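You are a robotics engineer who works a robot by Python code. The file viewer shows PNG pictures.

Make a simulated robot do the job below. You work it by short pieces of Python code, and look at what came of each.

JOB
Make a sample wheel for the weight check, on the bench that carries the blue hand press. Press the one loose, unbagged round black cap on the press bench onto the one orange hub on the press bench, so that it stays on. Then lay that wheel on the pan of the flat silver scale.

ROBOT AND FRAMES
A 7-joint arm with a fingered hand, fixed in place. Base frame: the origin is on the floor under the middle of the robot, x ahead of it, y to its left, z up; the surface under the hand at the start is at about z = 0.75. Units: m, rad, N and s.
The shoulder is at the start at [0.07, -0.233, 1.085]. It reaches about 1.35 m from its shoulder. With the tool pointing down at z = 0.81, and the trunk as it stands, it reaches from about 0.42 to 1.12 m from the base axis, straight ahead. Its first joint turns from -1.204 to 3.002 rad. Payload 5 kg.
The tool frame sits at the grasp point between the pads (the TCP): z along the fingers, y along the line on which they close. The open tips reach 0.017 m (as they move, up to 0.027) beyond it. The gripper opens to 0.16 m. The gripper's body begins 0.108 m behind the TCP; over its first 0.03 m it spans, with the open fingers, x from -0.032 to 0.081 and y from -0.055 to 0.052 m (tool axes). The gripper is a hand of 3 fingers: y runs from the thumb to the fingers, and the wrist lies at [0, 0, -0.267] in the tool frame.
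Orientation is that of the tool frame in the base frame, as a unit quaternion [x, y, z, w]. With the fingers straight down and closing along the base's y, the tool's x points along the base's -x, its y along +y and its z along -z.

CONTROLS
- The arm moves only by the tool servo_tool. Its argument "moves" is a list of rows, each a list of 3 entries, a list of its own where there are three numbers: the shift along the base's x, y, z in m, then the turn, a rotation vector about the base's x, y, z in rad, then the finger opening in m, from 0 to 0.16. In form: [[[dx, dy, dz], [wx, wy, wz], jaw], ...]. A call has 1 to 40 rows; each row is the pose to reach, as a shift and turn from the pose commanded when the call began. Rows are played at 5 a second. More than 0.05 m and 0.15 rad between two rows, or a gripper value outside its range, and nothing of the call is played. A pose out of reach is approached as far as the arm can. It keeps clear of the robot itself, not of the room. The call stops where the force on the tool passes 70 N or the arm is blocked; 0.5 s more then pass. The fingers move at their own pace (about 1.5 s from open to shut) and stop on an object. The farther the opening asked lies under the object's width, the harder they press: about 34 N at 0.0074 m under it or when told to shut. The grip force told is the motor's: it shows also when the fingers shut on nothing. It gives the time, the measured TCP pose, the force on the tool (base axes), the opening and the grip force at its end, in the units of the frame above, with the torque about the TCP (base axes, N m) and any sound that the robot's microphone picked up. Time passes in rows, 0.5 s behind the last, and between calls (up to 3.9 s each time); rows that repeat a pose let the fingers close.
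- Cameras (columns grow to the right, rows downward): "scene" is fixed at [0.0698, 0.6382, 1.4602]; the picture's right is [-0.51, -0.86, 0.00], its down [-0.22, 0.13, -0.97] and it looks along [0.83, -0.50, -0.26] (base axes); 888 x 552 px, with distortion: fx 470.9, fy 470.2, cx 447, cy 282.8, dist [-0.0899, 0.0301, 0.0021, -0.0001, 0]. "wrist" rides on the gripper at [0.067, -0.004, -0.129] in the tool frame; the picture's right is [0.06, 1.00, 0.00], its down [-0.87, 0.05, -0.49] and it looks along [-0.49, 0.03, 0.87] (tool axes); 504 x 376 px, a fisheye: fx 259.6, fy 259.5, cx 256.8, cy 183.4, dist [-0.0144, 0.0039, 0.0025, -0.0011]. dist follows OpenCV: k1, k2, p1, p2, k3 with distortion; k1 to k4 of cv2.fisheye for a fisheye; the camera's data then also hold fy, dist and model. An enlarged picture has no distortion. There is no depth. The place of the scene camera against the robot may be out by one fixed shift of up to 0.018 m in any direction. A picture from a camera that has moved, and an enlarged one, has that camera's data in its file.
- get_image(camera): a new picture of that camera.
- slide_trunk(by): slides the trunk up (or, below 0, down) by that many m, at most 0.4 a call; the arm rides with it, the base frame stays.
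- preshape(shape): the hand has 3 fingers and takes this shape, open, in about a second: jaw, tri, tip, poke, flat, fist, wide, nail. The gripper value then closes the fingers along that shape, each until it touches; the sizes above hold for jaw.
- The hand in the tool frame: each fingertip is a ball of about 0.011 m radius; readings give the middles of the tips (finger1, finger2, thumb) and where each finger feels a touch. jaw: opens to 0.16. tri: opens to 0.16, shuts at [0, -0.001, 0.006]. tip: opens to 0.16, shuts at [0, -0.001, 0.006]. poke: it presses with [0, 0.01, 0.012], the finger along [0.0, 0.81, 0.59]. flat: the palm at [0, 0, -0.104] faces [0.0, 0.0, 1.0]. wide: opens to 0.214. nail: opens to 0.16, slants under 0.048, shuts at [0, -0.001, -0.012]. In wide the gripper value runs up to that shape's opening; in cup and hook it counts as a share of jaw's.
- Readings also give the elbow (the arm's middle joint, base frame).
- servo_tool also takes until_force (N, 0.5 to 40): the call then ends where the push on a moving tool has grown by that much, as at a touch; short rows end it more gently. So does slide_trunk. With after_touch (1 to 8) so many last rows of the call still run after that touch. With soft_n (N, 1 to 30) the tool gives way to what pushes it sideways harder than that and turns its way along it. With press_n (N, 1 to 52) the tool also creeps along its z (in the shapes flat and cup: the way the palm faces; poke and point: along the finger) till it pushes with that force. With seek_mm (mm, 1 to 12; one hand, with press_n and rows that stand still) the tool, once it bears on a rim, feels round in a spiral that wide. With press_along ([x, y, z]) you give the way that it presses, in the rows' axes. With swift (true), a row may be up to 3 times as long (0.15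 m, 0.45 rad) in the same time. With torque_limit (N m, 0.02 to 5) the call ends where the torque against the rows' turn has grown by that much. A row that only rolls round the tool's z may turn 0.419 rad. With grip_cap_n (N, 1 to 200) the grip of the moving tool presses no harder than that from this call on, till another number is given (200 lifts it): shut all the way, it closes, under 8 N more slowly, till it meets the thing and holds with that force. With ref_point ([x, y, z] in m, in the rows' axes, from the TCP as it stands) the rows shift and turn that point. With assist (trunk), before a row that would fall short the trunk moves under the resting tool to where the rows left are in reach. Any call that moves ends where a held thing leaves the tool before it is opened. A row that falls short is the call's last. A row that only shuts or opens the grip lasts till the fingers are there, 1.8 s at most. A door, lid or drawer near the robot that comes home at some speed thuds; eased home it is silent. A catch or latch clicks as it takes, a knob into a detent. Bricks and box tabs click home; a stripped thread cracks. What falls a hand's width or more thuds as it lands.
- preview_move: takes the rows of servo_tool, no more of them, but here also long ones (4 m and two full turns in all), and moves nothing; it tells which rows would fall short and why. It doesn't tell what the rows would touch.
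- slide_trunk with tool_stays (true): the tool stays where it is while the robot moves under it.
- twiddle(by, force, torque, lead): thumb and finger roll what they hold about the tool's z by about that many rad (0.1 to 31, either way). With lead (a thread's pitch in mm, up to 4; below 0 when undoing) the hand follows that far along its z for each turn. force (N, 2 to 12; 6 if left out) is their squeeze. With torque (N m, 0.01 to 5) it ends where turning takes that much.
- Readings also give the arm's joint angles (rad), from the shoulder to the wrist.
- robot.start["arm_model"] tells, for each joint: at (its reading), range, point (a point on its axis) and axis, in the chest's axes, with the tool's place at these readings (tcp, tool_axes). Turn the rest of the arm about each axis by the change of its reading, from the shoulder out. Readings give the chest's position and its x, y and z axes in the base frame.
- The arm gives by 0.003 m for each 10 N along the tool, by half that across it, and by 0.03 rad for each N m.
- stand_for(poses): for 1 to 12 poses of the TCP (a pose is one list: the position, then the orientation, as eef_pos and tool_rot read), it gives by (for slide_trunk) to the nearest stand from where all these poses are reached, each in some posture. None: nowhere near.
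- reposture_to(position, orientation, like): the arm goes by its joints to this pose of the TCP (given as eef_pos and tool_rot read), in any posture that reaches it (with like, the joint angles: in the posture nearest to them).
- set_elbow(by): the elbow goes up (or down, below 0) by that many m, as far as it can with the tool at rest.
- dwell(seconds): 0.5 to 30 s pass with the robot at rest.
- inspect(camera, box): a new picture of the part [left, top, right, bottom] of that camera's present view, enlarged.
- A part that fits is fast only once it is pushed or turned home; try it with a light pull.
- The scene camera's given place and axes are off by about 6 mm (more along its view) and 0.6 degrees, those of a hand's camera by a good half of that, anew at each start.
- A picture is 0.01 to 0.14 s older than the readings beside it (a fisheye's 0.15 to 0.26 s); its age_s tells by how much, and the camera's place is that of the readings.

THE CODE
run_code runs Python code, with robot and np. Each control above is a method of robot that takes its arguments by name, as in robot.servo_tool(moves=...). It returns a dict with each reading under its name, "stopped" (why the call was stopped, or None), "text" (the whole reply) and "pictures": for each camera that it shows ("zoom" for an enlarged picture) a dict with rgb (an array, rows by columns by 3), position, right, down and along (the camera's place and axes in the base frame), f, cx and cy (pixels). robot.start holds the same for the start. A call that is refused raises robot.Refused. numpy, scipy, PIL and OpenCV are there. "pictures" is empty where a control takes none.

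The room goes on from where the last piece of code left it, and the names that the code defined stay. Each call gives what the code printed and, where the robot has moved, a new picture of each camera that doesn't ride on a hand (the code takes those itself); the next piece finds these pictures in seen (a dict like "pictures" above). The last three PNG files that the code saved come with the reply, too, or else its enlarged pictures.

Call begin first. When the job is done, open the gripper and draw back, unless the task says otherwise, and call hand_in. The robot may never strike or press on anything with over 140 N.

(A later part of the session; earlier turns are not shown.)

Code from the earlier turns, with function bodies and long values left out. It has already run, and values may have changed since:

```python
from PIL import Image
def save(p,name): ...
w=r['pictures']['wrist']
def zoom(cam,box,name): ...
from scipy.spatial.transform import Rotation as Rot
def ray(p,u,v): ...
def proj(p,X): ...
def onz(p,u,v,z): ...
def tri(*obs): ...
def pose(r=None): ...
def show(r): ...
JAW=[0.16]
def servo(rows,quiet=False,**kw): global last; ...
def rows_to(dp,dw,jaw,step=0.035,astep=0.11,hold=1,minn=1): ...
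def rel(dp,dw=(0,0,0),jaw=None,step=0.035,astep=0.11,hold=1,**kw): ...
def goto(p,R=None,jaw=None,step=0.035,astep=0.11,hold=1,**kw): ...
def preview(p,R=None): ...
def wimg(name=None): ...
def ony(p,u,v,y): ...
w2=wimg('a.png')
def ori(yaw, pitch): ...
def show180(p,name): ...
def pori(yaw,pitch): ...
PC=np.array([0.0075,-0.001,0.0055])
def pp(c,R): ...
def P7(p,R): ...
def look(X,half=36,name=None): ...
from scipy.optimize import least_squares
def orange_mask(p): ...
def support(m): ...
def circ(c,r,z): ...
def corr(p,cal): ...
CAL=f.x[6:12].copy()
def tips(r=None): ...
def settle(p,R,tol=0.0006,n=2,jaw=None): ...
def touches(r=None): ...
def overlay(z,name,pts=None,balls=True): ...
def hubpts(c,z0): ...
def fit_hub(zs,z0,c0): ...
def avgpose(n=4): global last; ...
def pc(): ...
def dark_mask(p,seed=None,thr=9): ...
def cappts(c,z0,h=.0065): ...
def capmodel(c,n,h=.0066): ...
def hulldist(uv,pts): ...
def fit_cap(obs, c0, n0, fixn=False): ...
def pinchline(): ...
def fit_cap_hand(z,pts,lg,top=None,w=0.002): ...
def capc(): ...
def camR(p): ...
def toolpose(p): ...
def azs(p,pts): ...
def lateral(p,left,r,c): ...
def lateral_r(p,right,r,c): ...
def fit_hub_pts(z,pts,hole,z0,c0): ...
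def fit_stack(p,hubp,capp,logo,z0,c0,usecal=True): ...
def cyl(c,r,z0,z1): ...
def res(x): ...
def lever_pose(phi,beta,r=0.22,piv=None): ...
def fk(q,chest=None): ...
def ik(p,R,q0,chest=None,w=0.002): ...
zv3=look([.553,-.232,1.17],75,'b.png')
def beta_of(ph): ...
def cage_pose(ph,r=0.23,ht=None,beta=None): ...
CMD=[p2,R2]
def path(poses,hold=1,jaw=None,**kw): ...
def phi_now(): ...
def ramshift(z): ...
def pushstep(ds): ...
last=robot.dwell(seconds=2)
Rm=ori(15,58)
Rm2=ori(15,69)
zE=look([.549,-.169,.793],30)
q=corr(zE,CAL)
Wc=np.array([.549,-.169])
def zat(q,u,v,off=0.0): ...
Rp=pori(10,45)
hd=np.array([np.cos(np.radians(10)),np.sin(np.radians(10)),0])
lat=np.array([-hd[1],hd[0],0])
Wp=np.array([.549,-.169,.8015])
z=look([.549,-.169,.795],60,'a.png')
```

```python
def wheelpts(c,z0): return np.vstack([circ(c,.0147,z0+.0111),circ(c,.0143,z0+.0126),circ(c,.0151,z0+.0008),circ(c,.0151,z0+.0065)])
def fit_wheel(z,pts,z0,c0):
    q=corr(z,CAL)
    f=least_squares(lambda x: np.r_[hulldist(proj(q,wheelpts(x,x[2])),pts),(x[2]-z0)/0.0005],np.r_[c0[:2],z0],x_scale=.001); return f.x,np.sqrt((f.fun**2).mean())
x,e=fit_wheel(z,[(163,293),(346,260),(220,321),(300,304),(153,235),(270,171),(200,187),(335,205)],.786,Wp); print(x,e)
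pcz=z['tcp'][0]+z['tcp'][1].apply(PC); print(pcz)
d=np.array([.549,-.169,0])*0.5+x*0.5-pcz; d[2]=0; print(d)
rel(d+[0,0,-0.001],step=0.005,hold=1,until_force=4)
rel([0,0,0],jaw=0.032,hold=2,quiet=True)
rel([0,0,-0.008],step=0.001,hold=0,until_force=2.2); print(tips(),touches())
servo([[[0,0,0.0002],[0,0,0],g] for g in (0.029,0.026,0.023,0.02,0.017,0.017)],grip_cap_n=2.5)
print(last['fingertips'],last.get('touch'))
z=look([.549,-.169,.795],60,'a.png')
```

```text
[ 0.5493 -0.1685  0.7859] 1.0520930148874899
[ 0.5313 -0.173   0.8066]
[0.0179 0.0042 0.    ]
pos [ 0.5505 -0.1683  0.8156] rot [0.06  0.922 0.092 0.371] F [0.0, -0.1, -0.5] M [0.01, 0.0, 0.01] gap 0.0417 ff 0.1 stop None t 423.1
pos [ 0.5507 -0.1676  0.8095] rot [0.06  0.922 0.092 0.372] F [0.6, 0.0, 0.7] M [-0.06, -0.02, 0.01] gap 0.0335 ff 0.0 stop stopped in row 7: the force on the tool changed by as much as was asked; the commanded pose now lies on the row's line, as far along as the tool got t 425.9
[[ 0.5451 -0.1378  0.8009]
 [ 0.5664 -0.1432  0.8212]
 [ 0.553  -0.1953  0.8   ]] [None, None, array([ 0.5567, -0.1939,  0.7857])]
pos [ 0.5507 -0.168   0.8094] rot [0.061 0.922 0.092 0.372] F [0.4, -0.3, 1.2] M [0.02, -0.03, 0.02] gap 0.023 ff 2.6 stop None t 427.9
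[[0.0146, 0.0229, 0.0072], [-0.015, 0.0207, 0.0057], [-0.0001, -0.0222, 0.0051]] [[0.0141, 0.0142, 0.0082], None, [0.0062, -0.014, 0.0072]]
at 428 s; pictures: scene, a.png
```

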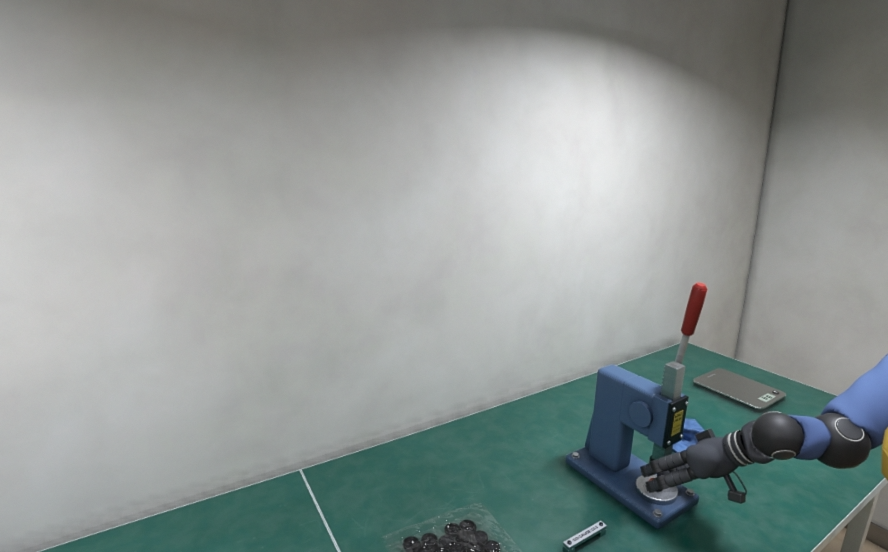

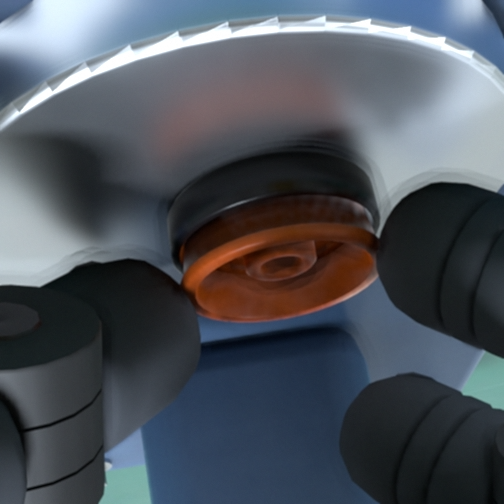

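```python
rel(lat*0.028+[0,0,0.0003],step=0.003,hold=2,until_force=5)
print(last['fingertips'],last.get('touch'),pc())
z=look(pc()-[0,0,.006],70,'a.png'); z['tcp']=toolpose(z)
zoom('scene',[620,440,720,515],'b.png');
```

```text
pos [ 0.5446 -0.1415  0.8115] rot [0.061 0.922 0.092 0.372] F [0.3, -1.5, 0.3] M [0.02, 0.0, 0.0] gap 0.0222 ff 2.4 stop None t 430.4
[[0.0149, 0.0234, 0.0059], [-0.0149, 0.0201, 0.0058], [0.0004, -0.0219, 0.0056]] [[0.0138, 0.0146, 0.0089], None, [0.0065, -0.0126, 0.0067]] [ 0.543  -0.1404  0.8023]
at 430 s; pictures: scene, a.png, b.png
```

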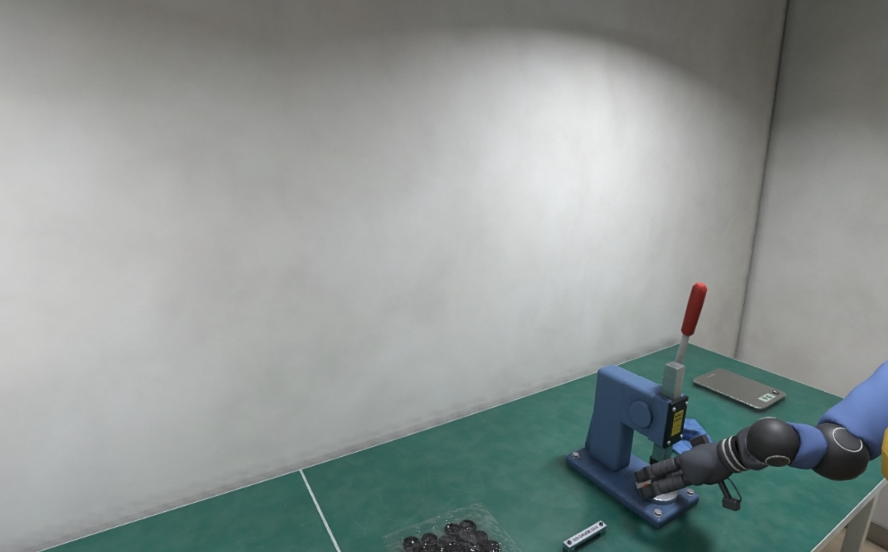

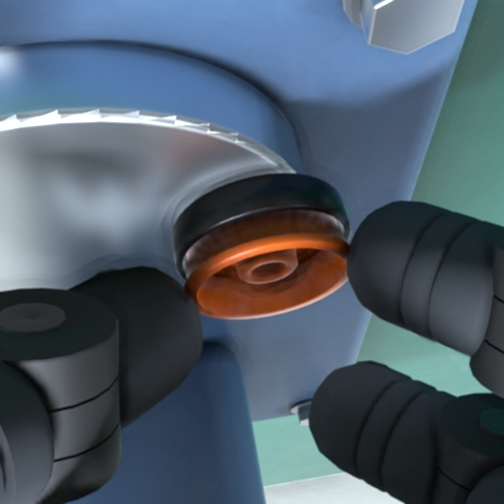

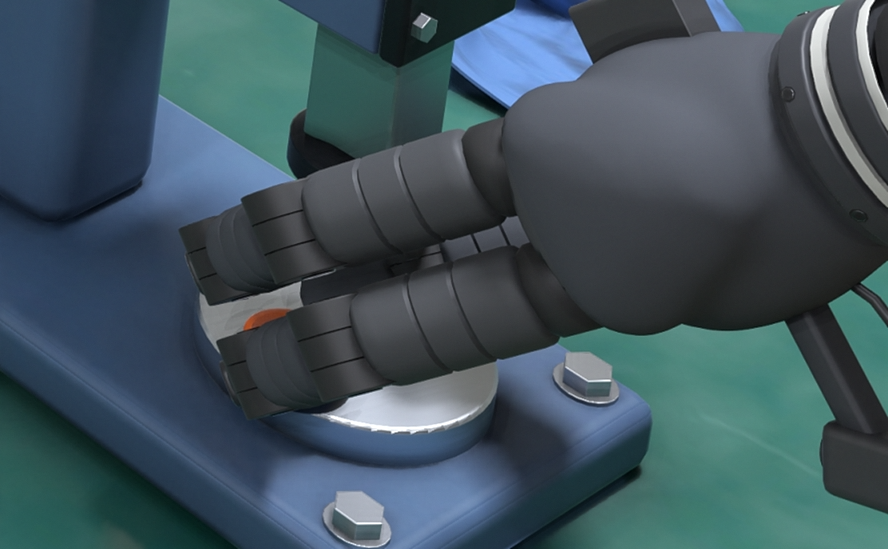

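```python
servo([[[0,0,0.0004*i],[0,0,0],g] for i,g in enumerate((0.027,0.032,0.032,0.032))])
p0,R0=pose()
rel(lat*0.0,hd*np.radians(-10),astep=0.03,hold=2,ref_point=[float(x) for x in R0.apply([0,-0.028,0.005])],until_force=4)
print(tips(),touches())
rel([0,0,-0.005],step=0.001,hold=0,until_force=2.2); print(tips(),touches())
z=look(pc()-[0,0,.003],70); z['tcp']=toolpose(z); overlay(z,'a.png',pinchline())
x,e=fit_wheel(z,[(250,250)],.786,pc()) if False else (None,None)
save(z,'b.png')
```

```text
pos [ 0.545  -0.1403  0.8115] rot [0.061 0.922 0.092 0.372] F [-0.4, 0.4, -0.8] M [0.0, 0.0, -0.01] gap 0.0312 ff 0.1 stop None t 432.0
pos [ 0.5451 -0.1401  0.807 ] rot [0.026 0.92  0.015 0.391] F [0.2, -0.7, 0.0] M [0.02, 0.0, 0.03] gap 0.0312 ff 0.1 stop None t 433.8
[[ 0.5409 -0.1125  0.7924]
 [ 0.5612 -0.1144  0.815 ]
 [ 0.5483 -0.1678  0.8024]] []
pos [ 0.5446 -0.141   0.8067] rot [0.025 0.92  0.014 0.392] F [0.8, 1.1, 2.7] M [-0.06, -0.01, 0.0] gap 0.0314 ff 0.0 stop stopped in row 4: the force on the tool changed by as much as was asked; the commanded pose now lies on the row's line, as far along as the tool got t 435.1
[[ 0.5404 -0.1134  0.792 ]
 [ 0.5607 -0.1153  0.8147]
 [ 0.5479 -0.1688  0.8022]] [None, None, array([ 0.5534, -0.1717,  0.7874])]
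at 435 s; pictures: scene, a.png, b.png
```

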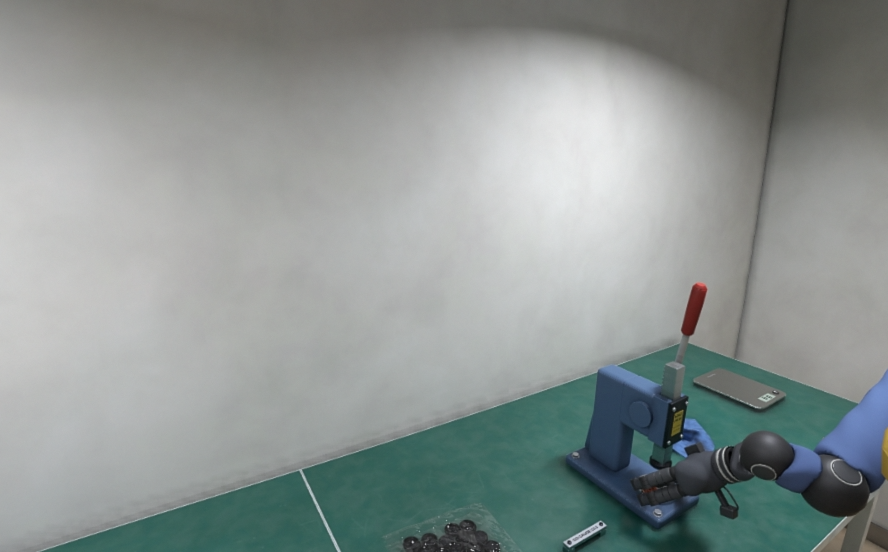

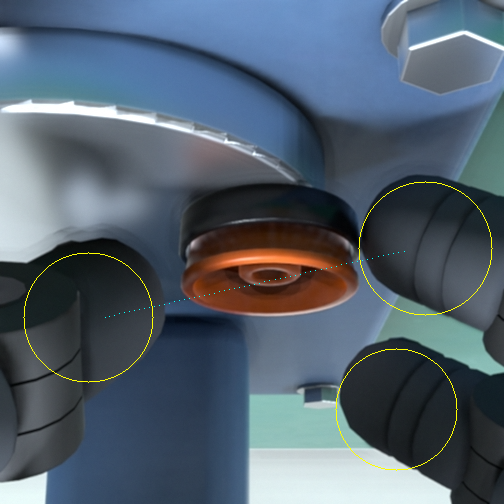

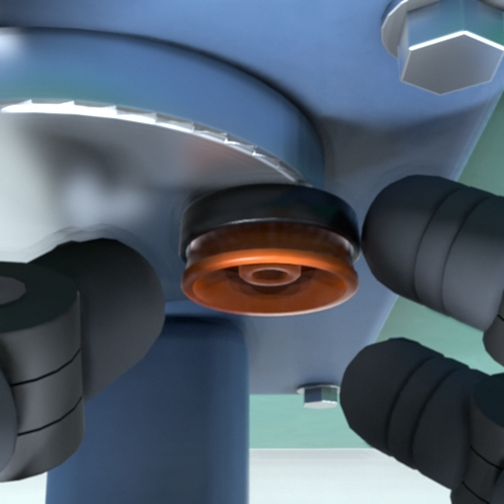

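```python
x,e=fit_wheel(z,[(180,282),(358,281),(270,316),(220,310),(181,225),(270,184),(360,230),(210,194),(330,194)],.786,pc()); print(x,e)
pcz=z['tcp'][0]+z['tcp'][1].apply(PC); d=x-pcz; d[2]=0; print(pcz,d,d@hd,d@lat)
rel(d+[0,0,0.0004],hold=1)
servo([[[0,0,0],[0,0,0],g] for g in (0.028,0.025,0.022,0.019,0.016,0.016,0.016)],grip_cap_n=4)
print(last['fingertips'],last.get('touch'),touches())
z=look(pc()-[0,0,.003],60,'a.png')
rel([0,0,0.005],step=0.001,hold=2)
print(last['fingertips'],last.get('touch'),touches())
z=look(pc()-[0,0,.003],60,'b.png')
```

```text
[ 0.5448 -0.1386  0.7854] 0.7337298392955783
[ 0.5445 -0.1405  0.7955] [0.0003 0.0019 0.    ] 0.0006312001398271325 0.0018180928481058417
pos [ 0.5451 -0.1381  0.8064] rot [0.027 0.92  0.015 0.39 ] F [-0.2, -0.3, -0.1] M [-0.02, -0.01, -0.01] gap 0.0324 ff 0.0 stop None t 435.8
pos [ 0.5451 -0.1382  0.8066] rot [0.027 0.92  0.015 0.39 ] F [0.9, 0.2, 0.7] M [0.0, 0.01, 0.0] gap 0.0268 ff 3.9 stop None t 438.6
[[0.0143, 0.0241, 0.0061], [-0.0149, 0.0215, 0.0058], [-0.0001, -0.0237, 0.0036]] [[0.0129, 0.0142, 0.0081], None, [0.0038, -0.0143, 0.0046]] [array([ 0.5425, -0.1232,  0.7924]), None, array([ 0.5452, -0.1522,  0.8   ])]
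pos [ 0.5454 -0.1379  0.8117] rot [0.027 0.92  0.015 0.39 ] F [-0.8, 0.6, 0.0] M [-0.01, 0.0, -0.03] gap 0.0268 ff 3.8 stop None t 440.1
[[0.0143, 0.0241, 0.0061], [-0.0149, 0.0215, 0.0058], [-0.0001, -0.0237, 0.0036]] [[0.0133, 0.0152, 0.008], None, [0.0034, -0.0136, 0.0049]] [array([ 0.5425, -0.1219,  0.7973]), None, array([ 0.546 , -0.1512,  0.8052])]
at 440 s; pictures: scene, a.png, b.png
```

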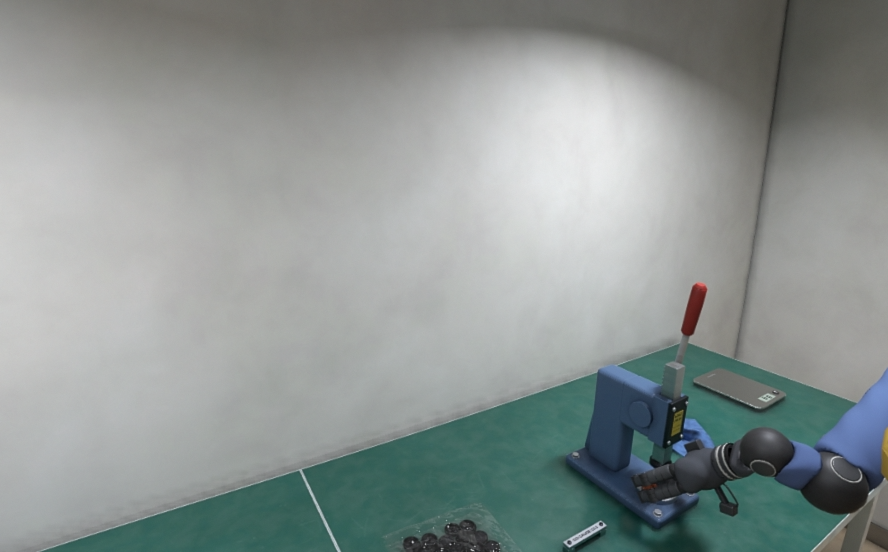

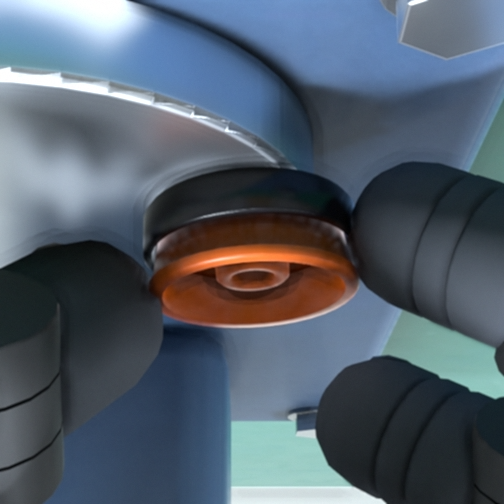

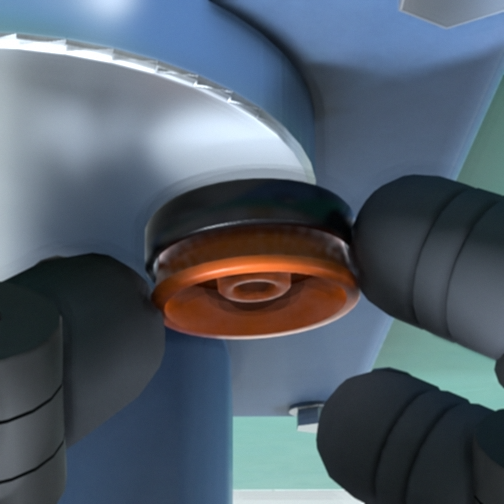

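```python
p0,R0=pose(); print([ (p0+R0.apply([sx*0.014,-0.044,-0.015])).round(3) for sx in (-1,1)])
rows=[[np.array([0,0,0.0015*i])-hd*0.001*i,[0,0,0],JAW[0]] for i in (1,2)]
rows+=[[np.array([0,0,0.003+min(0.006,0.0008*i)])-hd*(0.002+0.005*i),[0,0,0],JAW[0]] for i in range(1,20)]
servo(rows+[rows[-1]],until_force=4)
print(last['fingertips'],last.get('touch'),last['joint angles'],last['elbow'],pc())
look(pc(),60,'a.png');
```

```text
[array([ 0.543, -0.183,  0.83 ]), array([ 0.523, -0.181,  0.81 ])]
pos [ 0.4479 -0.1544  0.8195] rot [0.027 0.92  0.015 0.39 ] F [0.0, 0.3, -0.3] M [0.02, -0.03, -0.02] gap 0.0264 ff 3.9 stop None t 445.0
[[0.0149, 0.0224, 0.006], [-0.0149, 0.0215, 0.0058], [-0.0005, -0.0257, 0.0047]] [[0.0131, 0.0145, 0.0079], None, [0.0033, -0.0144, 0.0048]] [-0.03, 0.717, -1.297, 2.208, 1.237, -0.892, -1.354] [0.0662, -0.5768, 1.0575] [ 0.4466 -0.1549  0.8102]
at 445 s; pictures: scene, a.png
```

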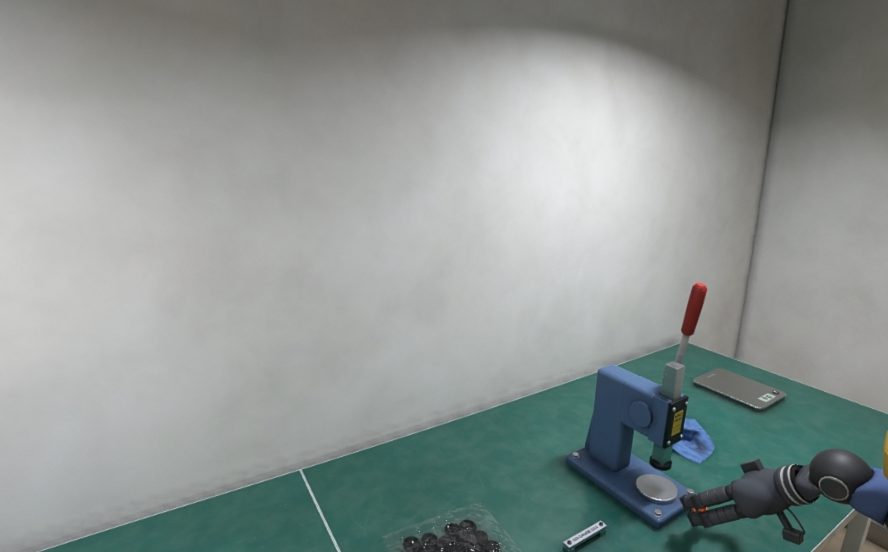

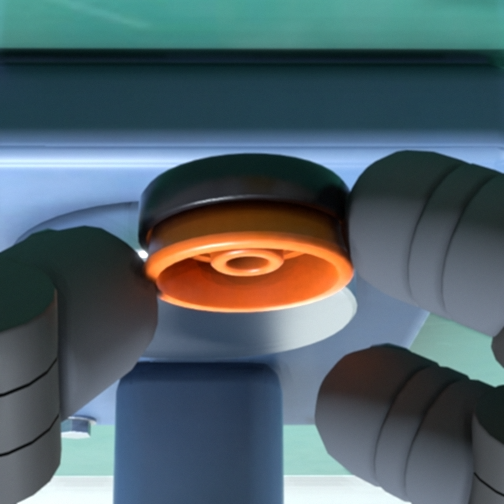

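```python
w2['tcp']=toolpose(w2); w['tcp']=toolpose(w)
for uv in [(168,277),(305,284),(187,350),(285,352),(190,290),(235,294)]: print(uv,onz(corr(w2,CAL),*uv,.768))
for uv in [(158,212),(172,290)]: print(uv,onz(corr(w,CAL),*uv,.768))
rel([0,0,-0.028],step=0.007,hold=1)
last=robot.set_elbow(by=0.15); show(last); print(last['joint angles'],last['elbow'],last.get('touch'))
R0=pose()[1]
def Rh(h): return Rot.from_euler('z',h-10,degrees=True)*R0
wps=[([0.45,-0.40,0.782],10),([0.48,-0.65,0.785],-10),([0.56,-0.75,0.80],-25),([0.71,-0.83,0.80],-25)]
def interp_path(wps,step=0.045):
    p,R=pose(); out=[]
    for c,h in wps:
        R1=Rh(h); p1=pp(c,R1); n=int(np.ceil(np.linalg.norm(p1-p)/step)); dw=(R1*R.inv()).as_rotvec()
        out+=[(p+(p1-p)*(i+1)/n,Rot.from_rotvec(dw*(i+1)/n)*R) for i in range(n)]; p,R=p1,R1
    return out
p0,Rr=pose()
print(robot.preview_move(moves=[[[float(x) for x in p-p0],[float(x) for x in (R*Rr.inv()).as_rotvec()],JAW[0]] for p,R in interp_path(wps)])['text'])
```

```text
(168, 277) [ 0.6049 -0.8885  0.768 ]
(305, 284) [ 0.6008 -0.7283  0.768 ]
(187, 350) [ 0.8256 -0.8933  0.768 ]
(285, 352) [ 0.8061 -0.719   0.768 ]
(190, 290) [ 0.6257 -0.8639  0.768 ]
(235, 294) [ 0.6254 -0.8088  0.768 ]
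(158, 212) [ 0.5997 -0.7197  0.768 ]
(172, 290) [ 0.8205 -0.7252  0.768 ]
pos [ 0.4494 -0.1557  0.7921] rot [0.027 0.92  0.014 0.391] F [0.3, 1.0, 0.6] M [0.02, 0.01, -0.02] gap 0.0268 ff 3.4 stop None t 446.1
pos [ 0.4495 -0.1545  0.7921] rot [0.025 0.92  0.016 0.392] F [0.3, 0.2, -0.2] M [-0.02, -0.01, 0.02] gap 0.0268 ff 4.3 stop None t 447.7
[0.316, 0.738, -1.759, 2.131, 1.44, -0.951, -1.187] [0.201, -0.5837, 1.0877] [[0.0128, 0.0153, 0.0077], None, [0.0047, -0.0151, 0.005]]
every row is in reach
fingertips at the last pose, as now bent (base frame): [[0.72, -0.808, 0.796], [0.735, -0.822, 0.818], [0.699, -0.852, 0.805]]
at 448 s; pictures: scene
```

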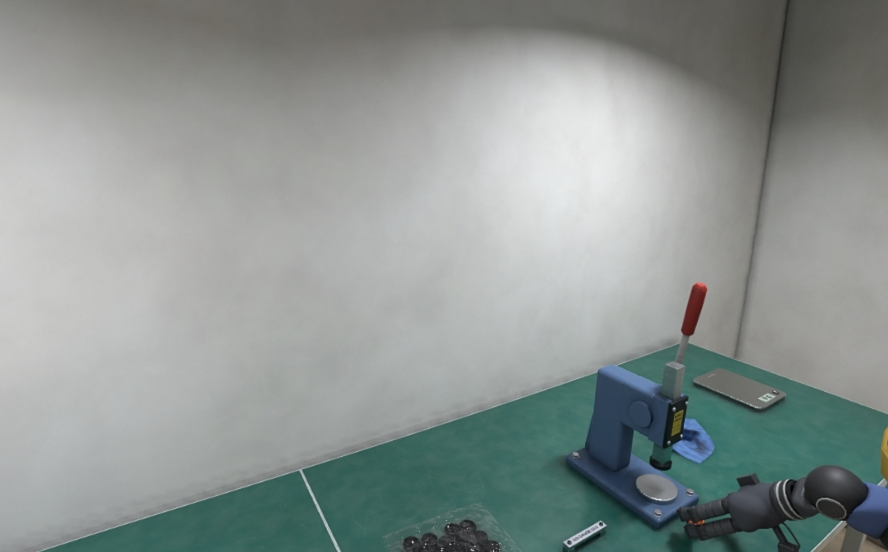

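```python
CMD[:]=pose()
path(interp_path([([0.447,-0.33,0.784],18)],0.012),hold=1)
print(last['joint angles'],last['elbow'])
last=robot.set_elbow(by=0.2); show(last); print(last['joint angles'],last['elbow'],last.get('touch'))
CMD[:]=pose()
path(interp_path([([0.47,-0.60,0.784],0)],0.014),hold=2)
print(last['joint angles'],last['elbow'])
wimg('a.png');
```

```text
pos [ 0.4482 -0.328   0.7927] rot [-0.035  0.92   0.042  0.388] F [0.9, 0.0, 0.0] M [-0.04, -0.03, 0.05] gap 0.0268 ff 3.9 stop None t 451.1
   touch: [[0.0129, 0.0145, 0.0077], -, [0.0037, -0.0151, 0.0051]]
[0.319, 1.176, -1.693, 2.154, 0.817, -0.698, -0.646] [0.1434, -0.7359, 1.2705]
pos [ 0.4475 -0.3281  0.793 ] rot [-0.037  0.919  0.038  0.39 ] F [-0.4, -0.4, -0.2] M [0.02, 0.0, 0.02] gap 0.0268 ff 3.9 stop None t 453.6
[0.89, 1.044, -2.447, 2.142, 1.105, -0.773, -0.553] [0.2877, -0.7082, 1.294] [[0.0131, 0.0151, 0.0072], None, [0.0039, -0.014, 0.0043]]
pos [ 0.4725 -0.6016  0.7918] rot [ 0.107  0.914 -0.016  0.392] F [0.2, -0.3, -0.2] M [-0.01, -0.02, -0.02] gap 0.0267 ff 3.7 stop None t 458.3
   mean force: [0.1, -0.51, -0.08]
   touch: [[0.0122, 0.0143, 0.0077], -, [0.0042, -0.0132, 0.0045]]
[0.754, 1.419, -2.098, 1.962, 0.684, -0.585, -0.08] [0.139, -0.78, 1.4082]
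at 458 s; pictures: scene, a.png
```

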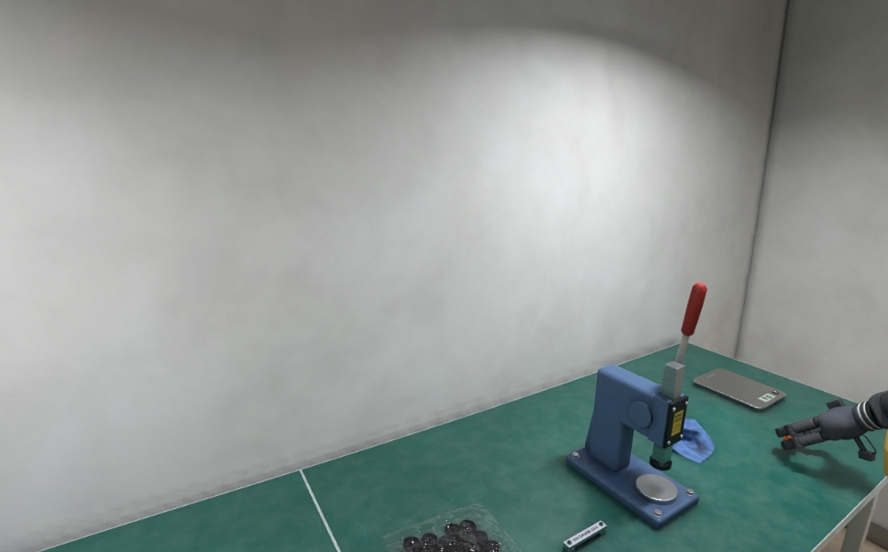

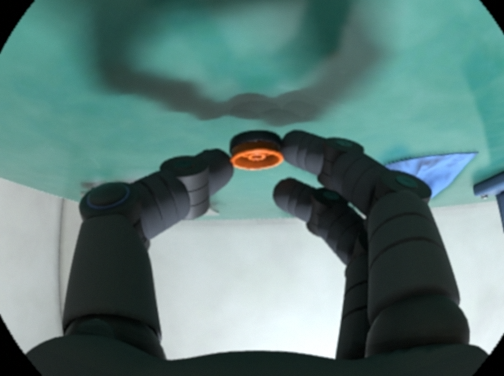

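```python
R0=Rot.from_rotvec(hd*np.radians(9))*R0
path(interp_path([([0.53,-0.70,0.805],-25)],0.012),hold=2)
wS=wimg('a.png'); wS['tcp']=toolpose(wS)
path(interp_path([([0.715,-0.806,0.802],-25)],0.012),hold=2)
print(tips(),last['joint angles'])
wimg('b.png'); zoom('scene',[680,340,820,420],'c.png');
```

```text
pos [ 0.5314 -0.7031  0.8136] rot [ 0.329  0.863 -0.027  0.383] F [-0.1, -0.2, -0.9] M [-0.03, 0.03, -0.03] gap 0.0267 ff 4.4 stop None t 460.8
   mean force: [-0.29, -0.16, -0.05]
   touch: [[0.013, 0.0147, 0.0083], -, [0.0043, -0.014, 0.0053]]
pos [ 0.7161 -0.8095  0.8103] rot [ 0.329  0.863 -0.027  0.383] F [0.3, 0.3, -0.1] M [-0.04, -0.01, 0.01] gap 0.0254 ff 4.3 stop None t 465.1
   mean force: [0.3, -0.02, -0.02]
   touch: [[0.0141, 0.0144, 0.0082], -, [0.0041, -0.0124, 0.0046]]
[[ 0.727  -0.7847  0.7997]
 [ 0.7389 -0.8029  0.8212]
 [ 0.7048 -0.8291  0.8029]] [1.014, 1.316, -1.902, 1.489, 0.026, -0.471, 0.688]
at 465 s; pictures: scene, a.png, b.png, c.png
```

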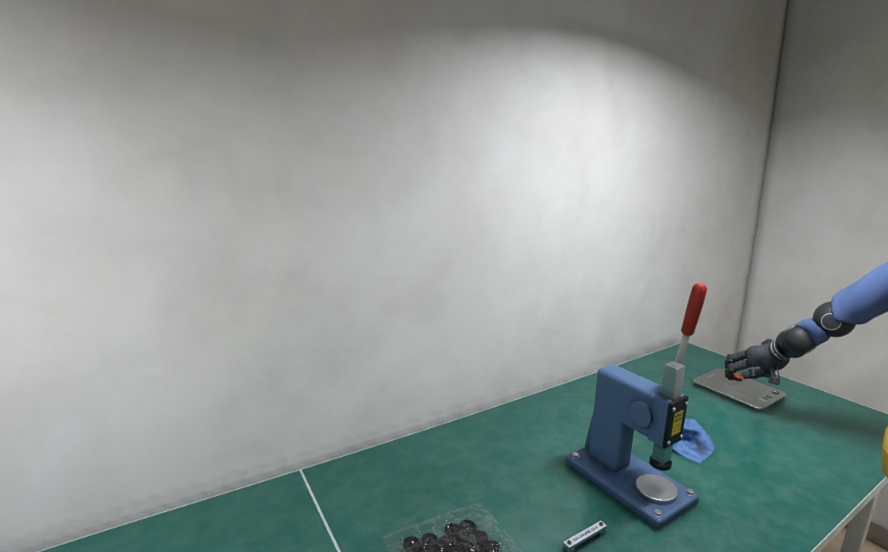

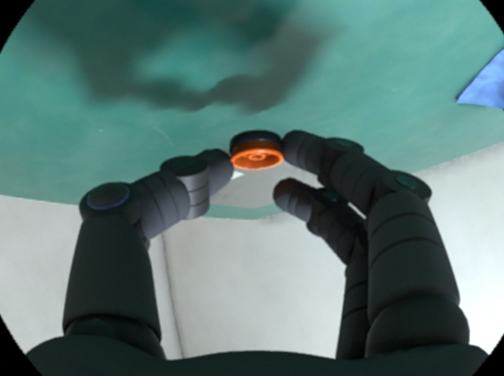

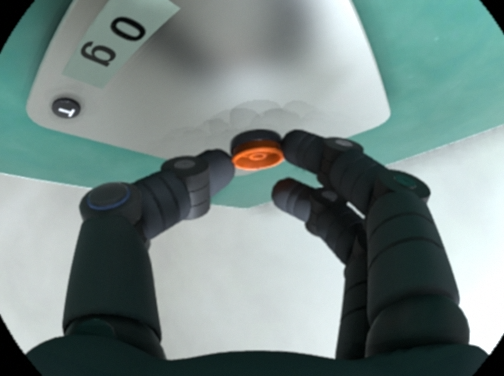

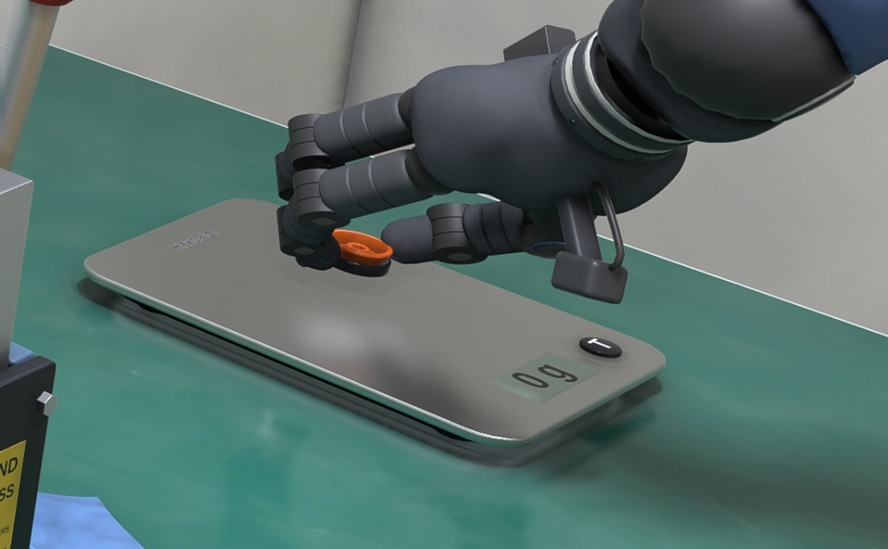

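```python
h2=np.array([np.cos(np.radians(-25)),np.sin(np.radians(-25)),0])
rel([0,0,-0.008],h2*np.radians(1.5),step=0.003,hold=1,until_force=3)
rel([0,0,-0.02],step=0.001,hold=0,until_force=2); print(tips(),touches())
zoom('scene',[690,350,800,418],'a.png')
```

```text
pos [ 0.7158 -0.8095  0.804 ] rot [ 0.335  0.861 -0.015  0.383] F [-0.7, -0.5, -0.4] M [-0.01, 0.0, 0.02] gap 0.0254 ff 3.9 stop None t 466.7
pos [ 0.7145 -0.8082  0.7919] rot [ 0.335  0.861 -0.016  0.383] F [0.2, 0.6, 0.9] M [-0.05, 0.0, -0.02] gap 0.0258 ff 3.2 stop stopped in row 15: the force on the tool changed by as much as was asked; the commanded pose now lies on the row's line, as far along as the tool got t 470.1
[[ 0.724  -0.7844  0.783 ]
 [ 0.7372 -0.8019  0.8031]
 [ 0.7032 -0.8276  0.784 ]] [array([ 0.7206, -0.7903,  0.781 ]), None, array([ 0.7075, -0.8237,  0.7776])]
at 470 s; pictures: scene, a.png
```

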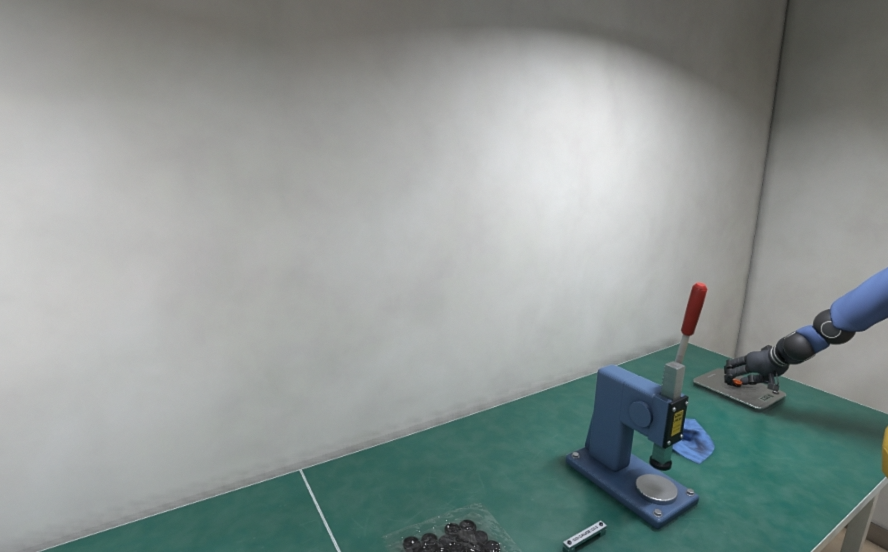

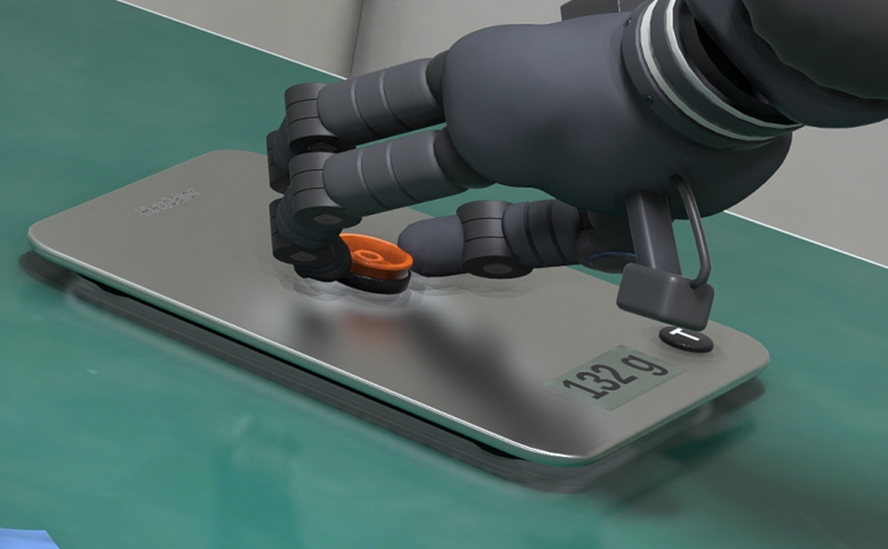

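```python
servo([[[0,0,0.0004*(i+1)],[0,0,0],g] for i,g in enumerate((0.029,0.029,0.034,0.034,0.04))])
rel([0,0,0.05],step=0.008,hold=1)
rel(-h2*0.08+[0,0,0.04],hold=3)
zoom('scene',[690,350,800,418],'a.png')
zF=look([.715,-.806,.775],45,'b.png'); wimg('c.png');
```

```text
pos [ 0.7159 -0.8092  0.795 ] rot [ 0.334  0.861 -0.015  0.384] F [0.7, 1.1, 0.2] M [-0.04, 0.03, 0.01] gap 0.041 ff 0.1 stop None t 472.0
pos [ 0.7151 -0.8113  0.8435] rot [ 0.334  0.861 -0.015  0.384] F [0.7, -0.2, -0.2] M [0.0, -0.02, -0.01] gap 0.0409 ff 0.0 stop None t 473.7
pos [ 0.6423 -0.7772  0.8858] rot [ 0.334  0.861 -0.015  0.384] F [0.4, -0.4, -0.7] M [0.0, -0.01, 0.0] gap 0.0409 ff 0.0 stop None t 475.3
at 475 s; pictures: scene, a.png, b.png, c.png
```

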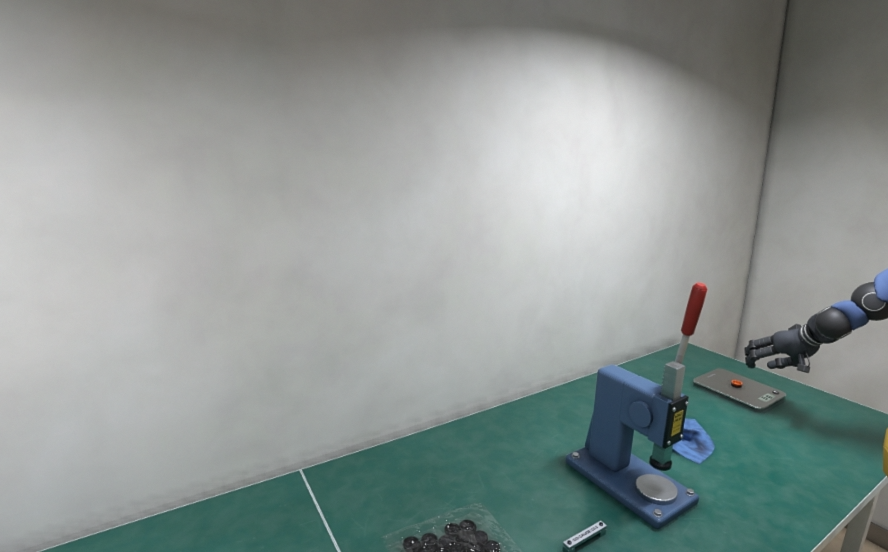

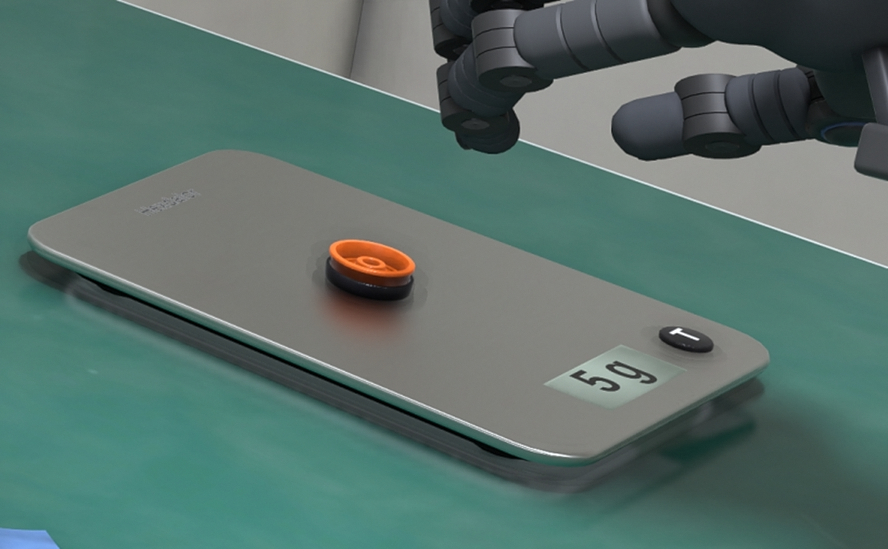

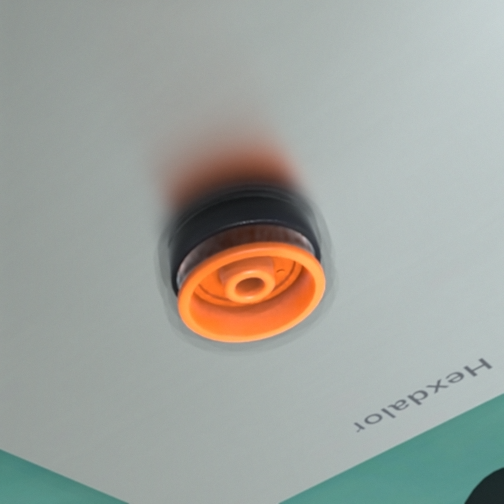

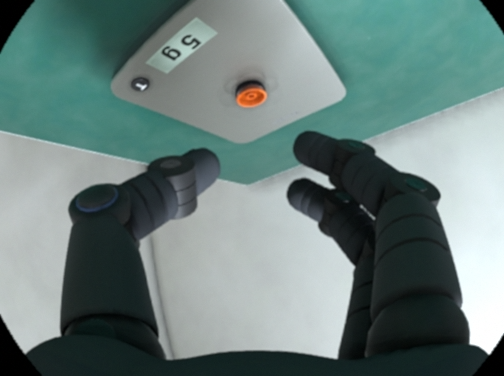

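```python
print(last['joint angles'],last['chest position'])
q=np.array(last['joint angles'])
seq=[([0.5,-0.55,0.92],0,40),([0.42,-0.3,0.92],40,40),([0.41,-0.1,0.92],65,45),([0.41,0.1,0.92],75,50),([0.42,0.25,0.90],75,52),([0.44,0.4,0.88],75,52),([0.46,0.5,0.87],75,52)]
for p,h,pt in seq:
    q,e=ik(np.array(p),ori(h,pt),q); a,b,pts=fk(q)
    seg=np.vstack([np.linspace(pts[1],pts[3],20),np.linspace(pts[3],pts[5],20),np.linspace(pts[5],a,10)])
    lev=np.vstack([np.linspace([.59,-.223,.95],[.55,-.223,1.22],20),np.linspace([.54,-.169,.8],[.54,-.169,1.07],20)])
    print(p,q.round(2),round(e,3),'elbow',pts[3].round(2),'wrist',pts[5].round(2),'dist',np.linalg.norm(seg[:,None]-lev[None],axis=2).min().round(3))
```

```text
[0.995, 1.503, -1.834, 1.766, 0.012, -0.552, 0.639] [0.0033, -0.0104, 1.5085]
[0.5, -0.55, 0.92] [ 0.91  1.63 -1.91  2.2   0.15 -0.57 -0.1 ] 0.0 elbow [ 0.07 -0.8   1.5 ] wrist [ 0.33 -0.55  1.12] dist 0.34
[0.42, -0.3, 0.92] [ 0.86  1.47 -1.96  2.38  0.12 -0.47 -0.63] 0.0 elbow [ 0.13 -0.79  1.44] wrist [ 0.29 -0.41  1.12] dist 0.178
[0.41, -0.1, 0.92] [ 0.92  1.15 -1.95  2.37 -0.04 -0.49 -0.75] 0.0 elbow [ 0.27 -0.73  1.34] wrist [ 0.33 -0.27  1.11] dist 0.147
[0.41, 0.1, 0.92] [ 0.91  0.75 -1.9   2.27 -0.09 -0.6  -0.68] 0.0 elbow [ 0.41 -0.59  1.23] wrist [ 0.36 -0.1   1.09] dist 0.181
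[0.42, 0.25, 0.9] [ 0.86  0.46 -1.85  2.1  -0.09 -0.69 -0.63] 0.0 elbow [ 0.46 -0.45  1.16] wrist [0.37 0.05 1.06] dist 0.138
[0.44, 0.4, 0.88] [ 0.84  0.19 -1.79  1.85 -0.17 -0.7  -0.55] 0.0 elbow [ 0.48 -0.31  1.13] wrist [0.39 0.2  1.04] dist 0.092
[0.46, 0.5, 0.87] [ 0.83  0.01 -1.76  1.65 -0.21 -0.67 -0.52] 0.0 elbow [ 0.48 -0.21  1.12] wrist [0.41 0.3  1.03] dist 0.081
at 475 s; pictures: none, as the robot has not moved
```

```python
goto([0.5,-0.55,0.92],ori(10,40),jaw=0.04,hold=0,quiet=True)
goto([0.40,-0.32,0.90],ori(45,40),hold=0); print(last['joint angles'],last['elbow'])
preview([0.385,-0.1,0.89],ori(65,45))
goto([0.385,-0.1,0.89],ori(65,45),step=0.025,hold=0); print(last['joint angles'],last['elbow'])
```

```text
pos [ 0.4026 -0.3213  0.8946] rot [-0.361  0.868  0.133  0.314] F [0.4, -0.3, -0.2] M [0.03, 0.01, -0.01] gap 0.0409 ff 0.1 stop None t 480.2
[0.733, 1.506, -1.841, 2.33, 0.073, -0.349, -0.7] [0.11, -0.791, 1.4426]
every row is in reach
fingertips at the last pose, as now bent (base frame): [[0.353, -0.092, 0.878], [0.363, -0.073, 0.899], [0.414, -0.11, 0.889]]
pos [ 0.3845 -0.0982  0.893 ] rot [-0.495  0.78   0.206  0.323] F [-0.9, 0.5, 1.1] M [0.0, 0.03, -0.01] gap 0.0409 ff 0.1 stop None t 482.6
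[0.796, 1.145, -1.899, 2.367, 0.017, -0.504, -0.833] [0.2506, -0.7285, 1.3051]
at 483 s; pictures: scene
```

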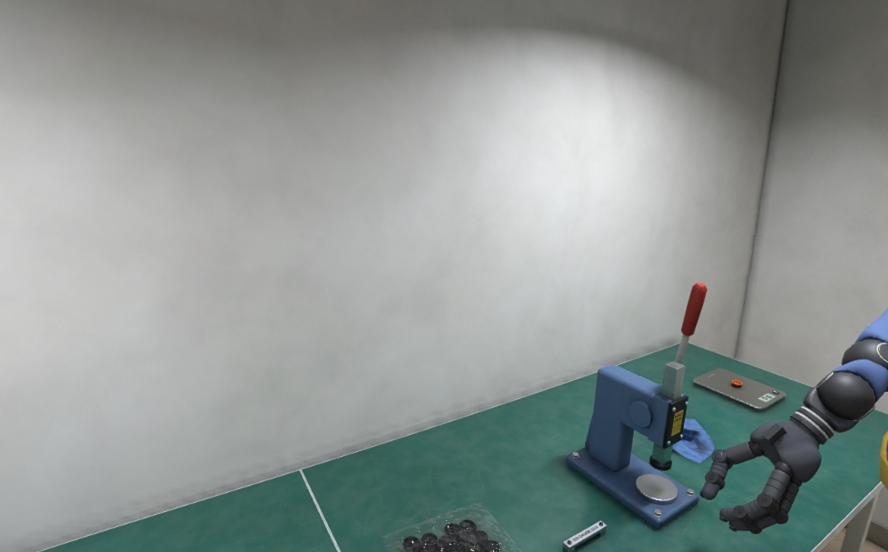

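```python
goto([0.385,0.10,0.87],ori(75,50),step=0.025,hold=3); print(last['joint angles'],last['elbow'])
wimg('a.png')
zR=look([.526,.658,.756],42,'b.png'); zR['tcp']=toolpose(zR)
zT=look([.83,.945,.76],42,'c.png')
```

```text
pos [0.3844 0.0985 0.8698] rot [-0.553  0.719  0.256  0.335] F [-0.7, 0.4, 0.5] M [-0.01, 0.0, -0.02] gap 0.0409 ff 0.2 stop None t 484.9
[0.78, 0.754, -1.866, 2.227, -0.028, -0.588, -0.82] [0.368, -0.5921, 1.1853]
at 485 s; pictures: scene, a.png, b.png, c.png
```

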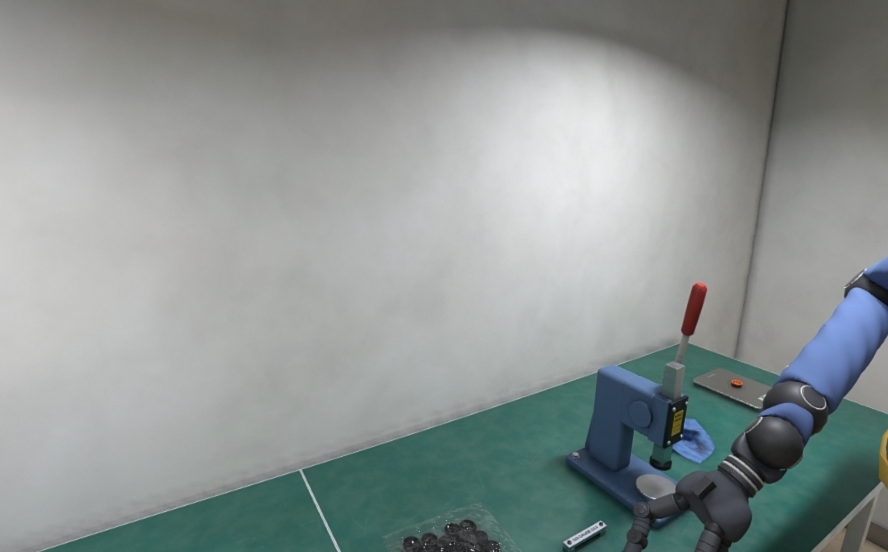

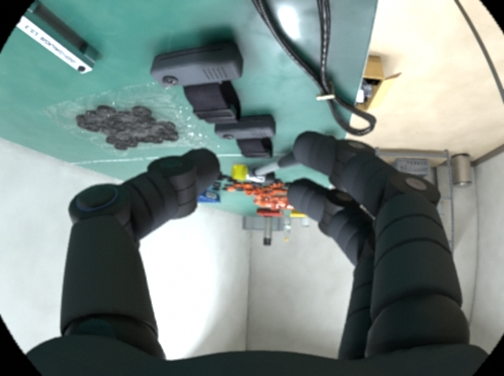

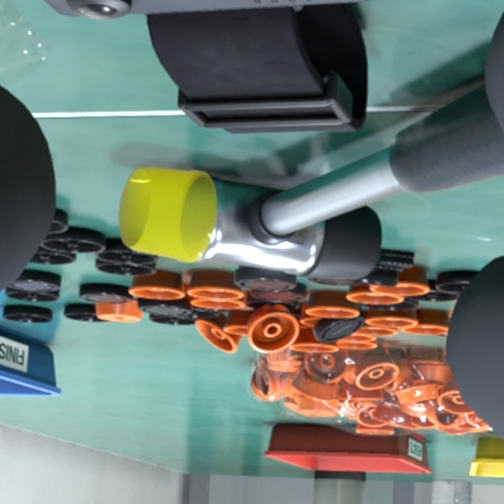

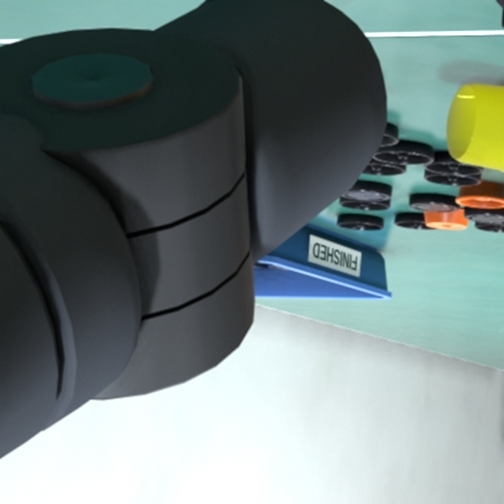

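```python
q=np.array(last['joint angles']); q,e=ik(np.array([0.385,0.16,1.02]),ori(70,42),q); a,b,pts=fk(q); print(q,e,pts[3],pts[5])
goto([0.385,0.16,1.02],ori(70,42),jaw=0.12,step=0.025,hold=3); print(last['joint angles'],last['elbow'])
zR=look([.526,.658,.756],20,'b.png'); zR['tcp']=toolpose(zR)
zT=look([.83,.945,.76],25,'c.png'); zT['tcp']=toolpose(zT)
Image.fromarray(zR['rgb'][::-1,::-1]).resize((1008,1008),Image.LANCZOS).save('b.png')
Image.fromarray(zT['rgb'][::-1,::-1]).resize((1008,1008),Image.LANCZOS).save('c.png')
```

```text
[ 1.1942  0.4643 -1.8879  2.4423 -0.6023 -0.9457  0.1223] 9.368628164533681e-05 [ 0.55   -0.4527  1.3018] [ 0.3239 -0.0078  1.2181]
pos [0.3844 0.1601 1.0195] rot [-0.534  0.764  0.209  0.294] F [0.4, -0.2, 0.6] M [-0.02, -0.02, -0.01] gap 0.1204 ff 0.0 stop None t 487.7
[1.145, 0.469, -1.829, 2.442, -0.665, -0.949, 0.131] [0.5375, -0.455, 1.2803]
at 488 s; pictures: scene, b.png, c.png
```

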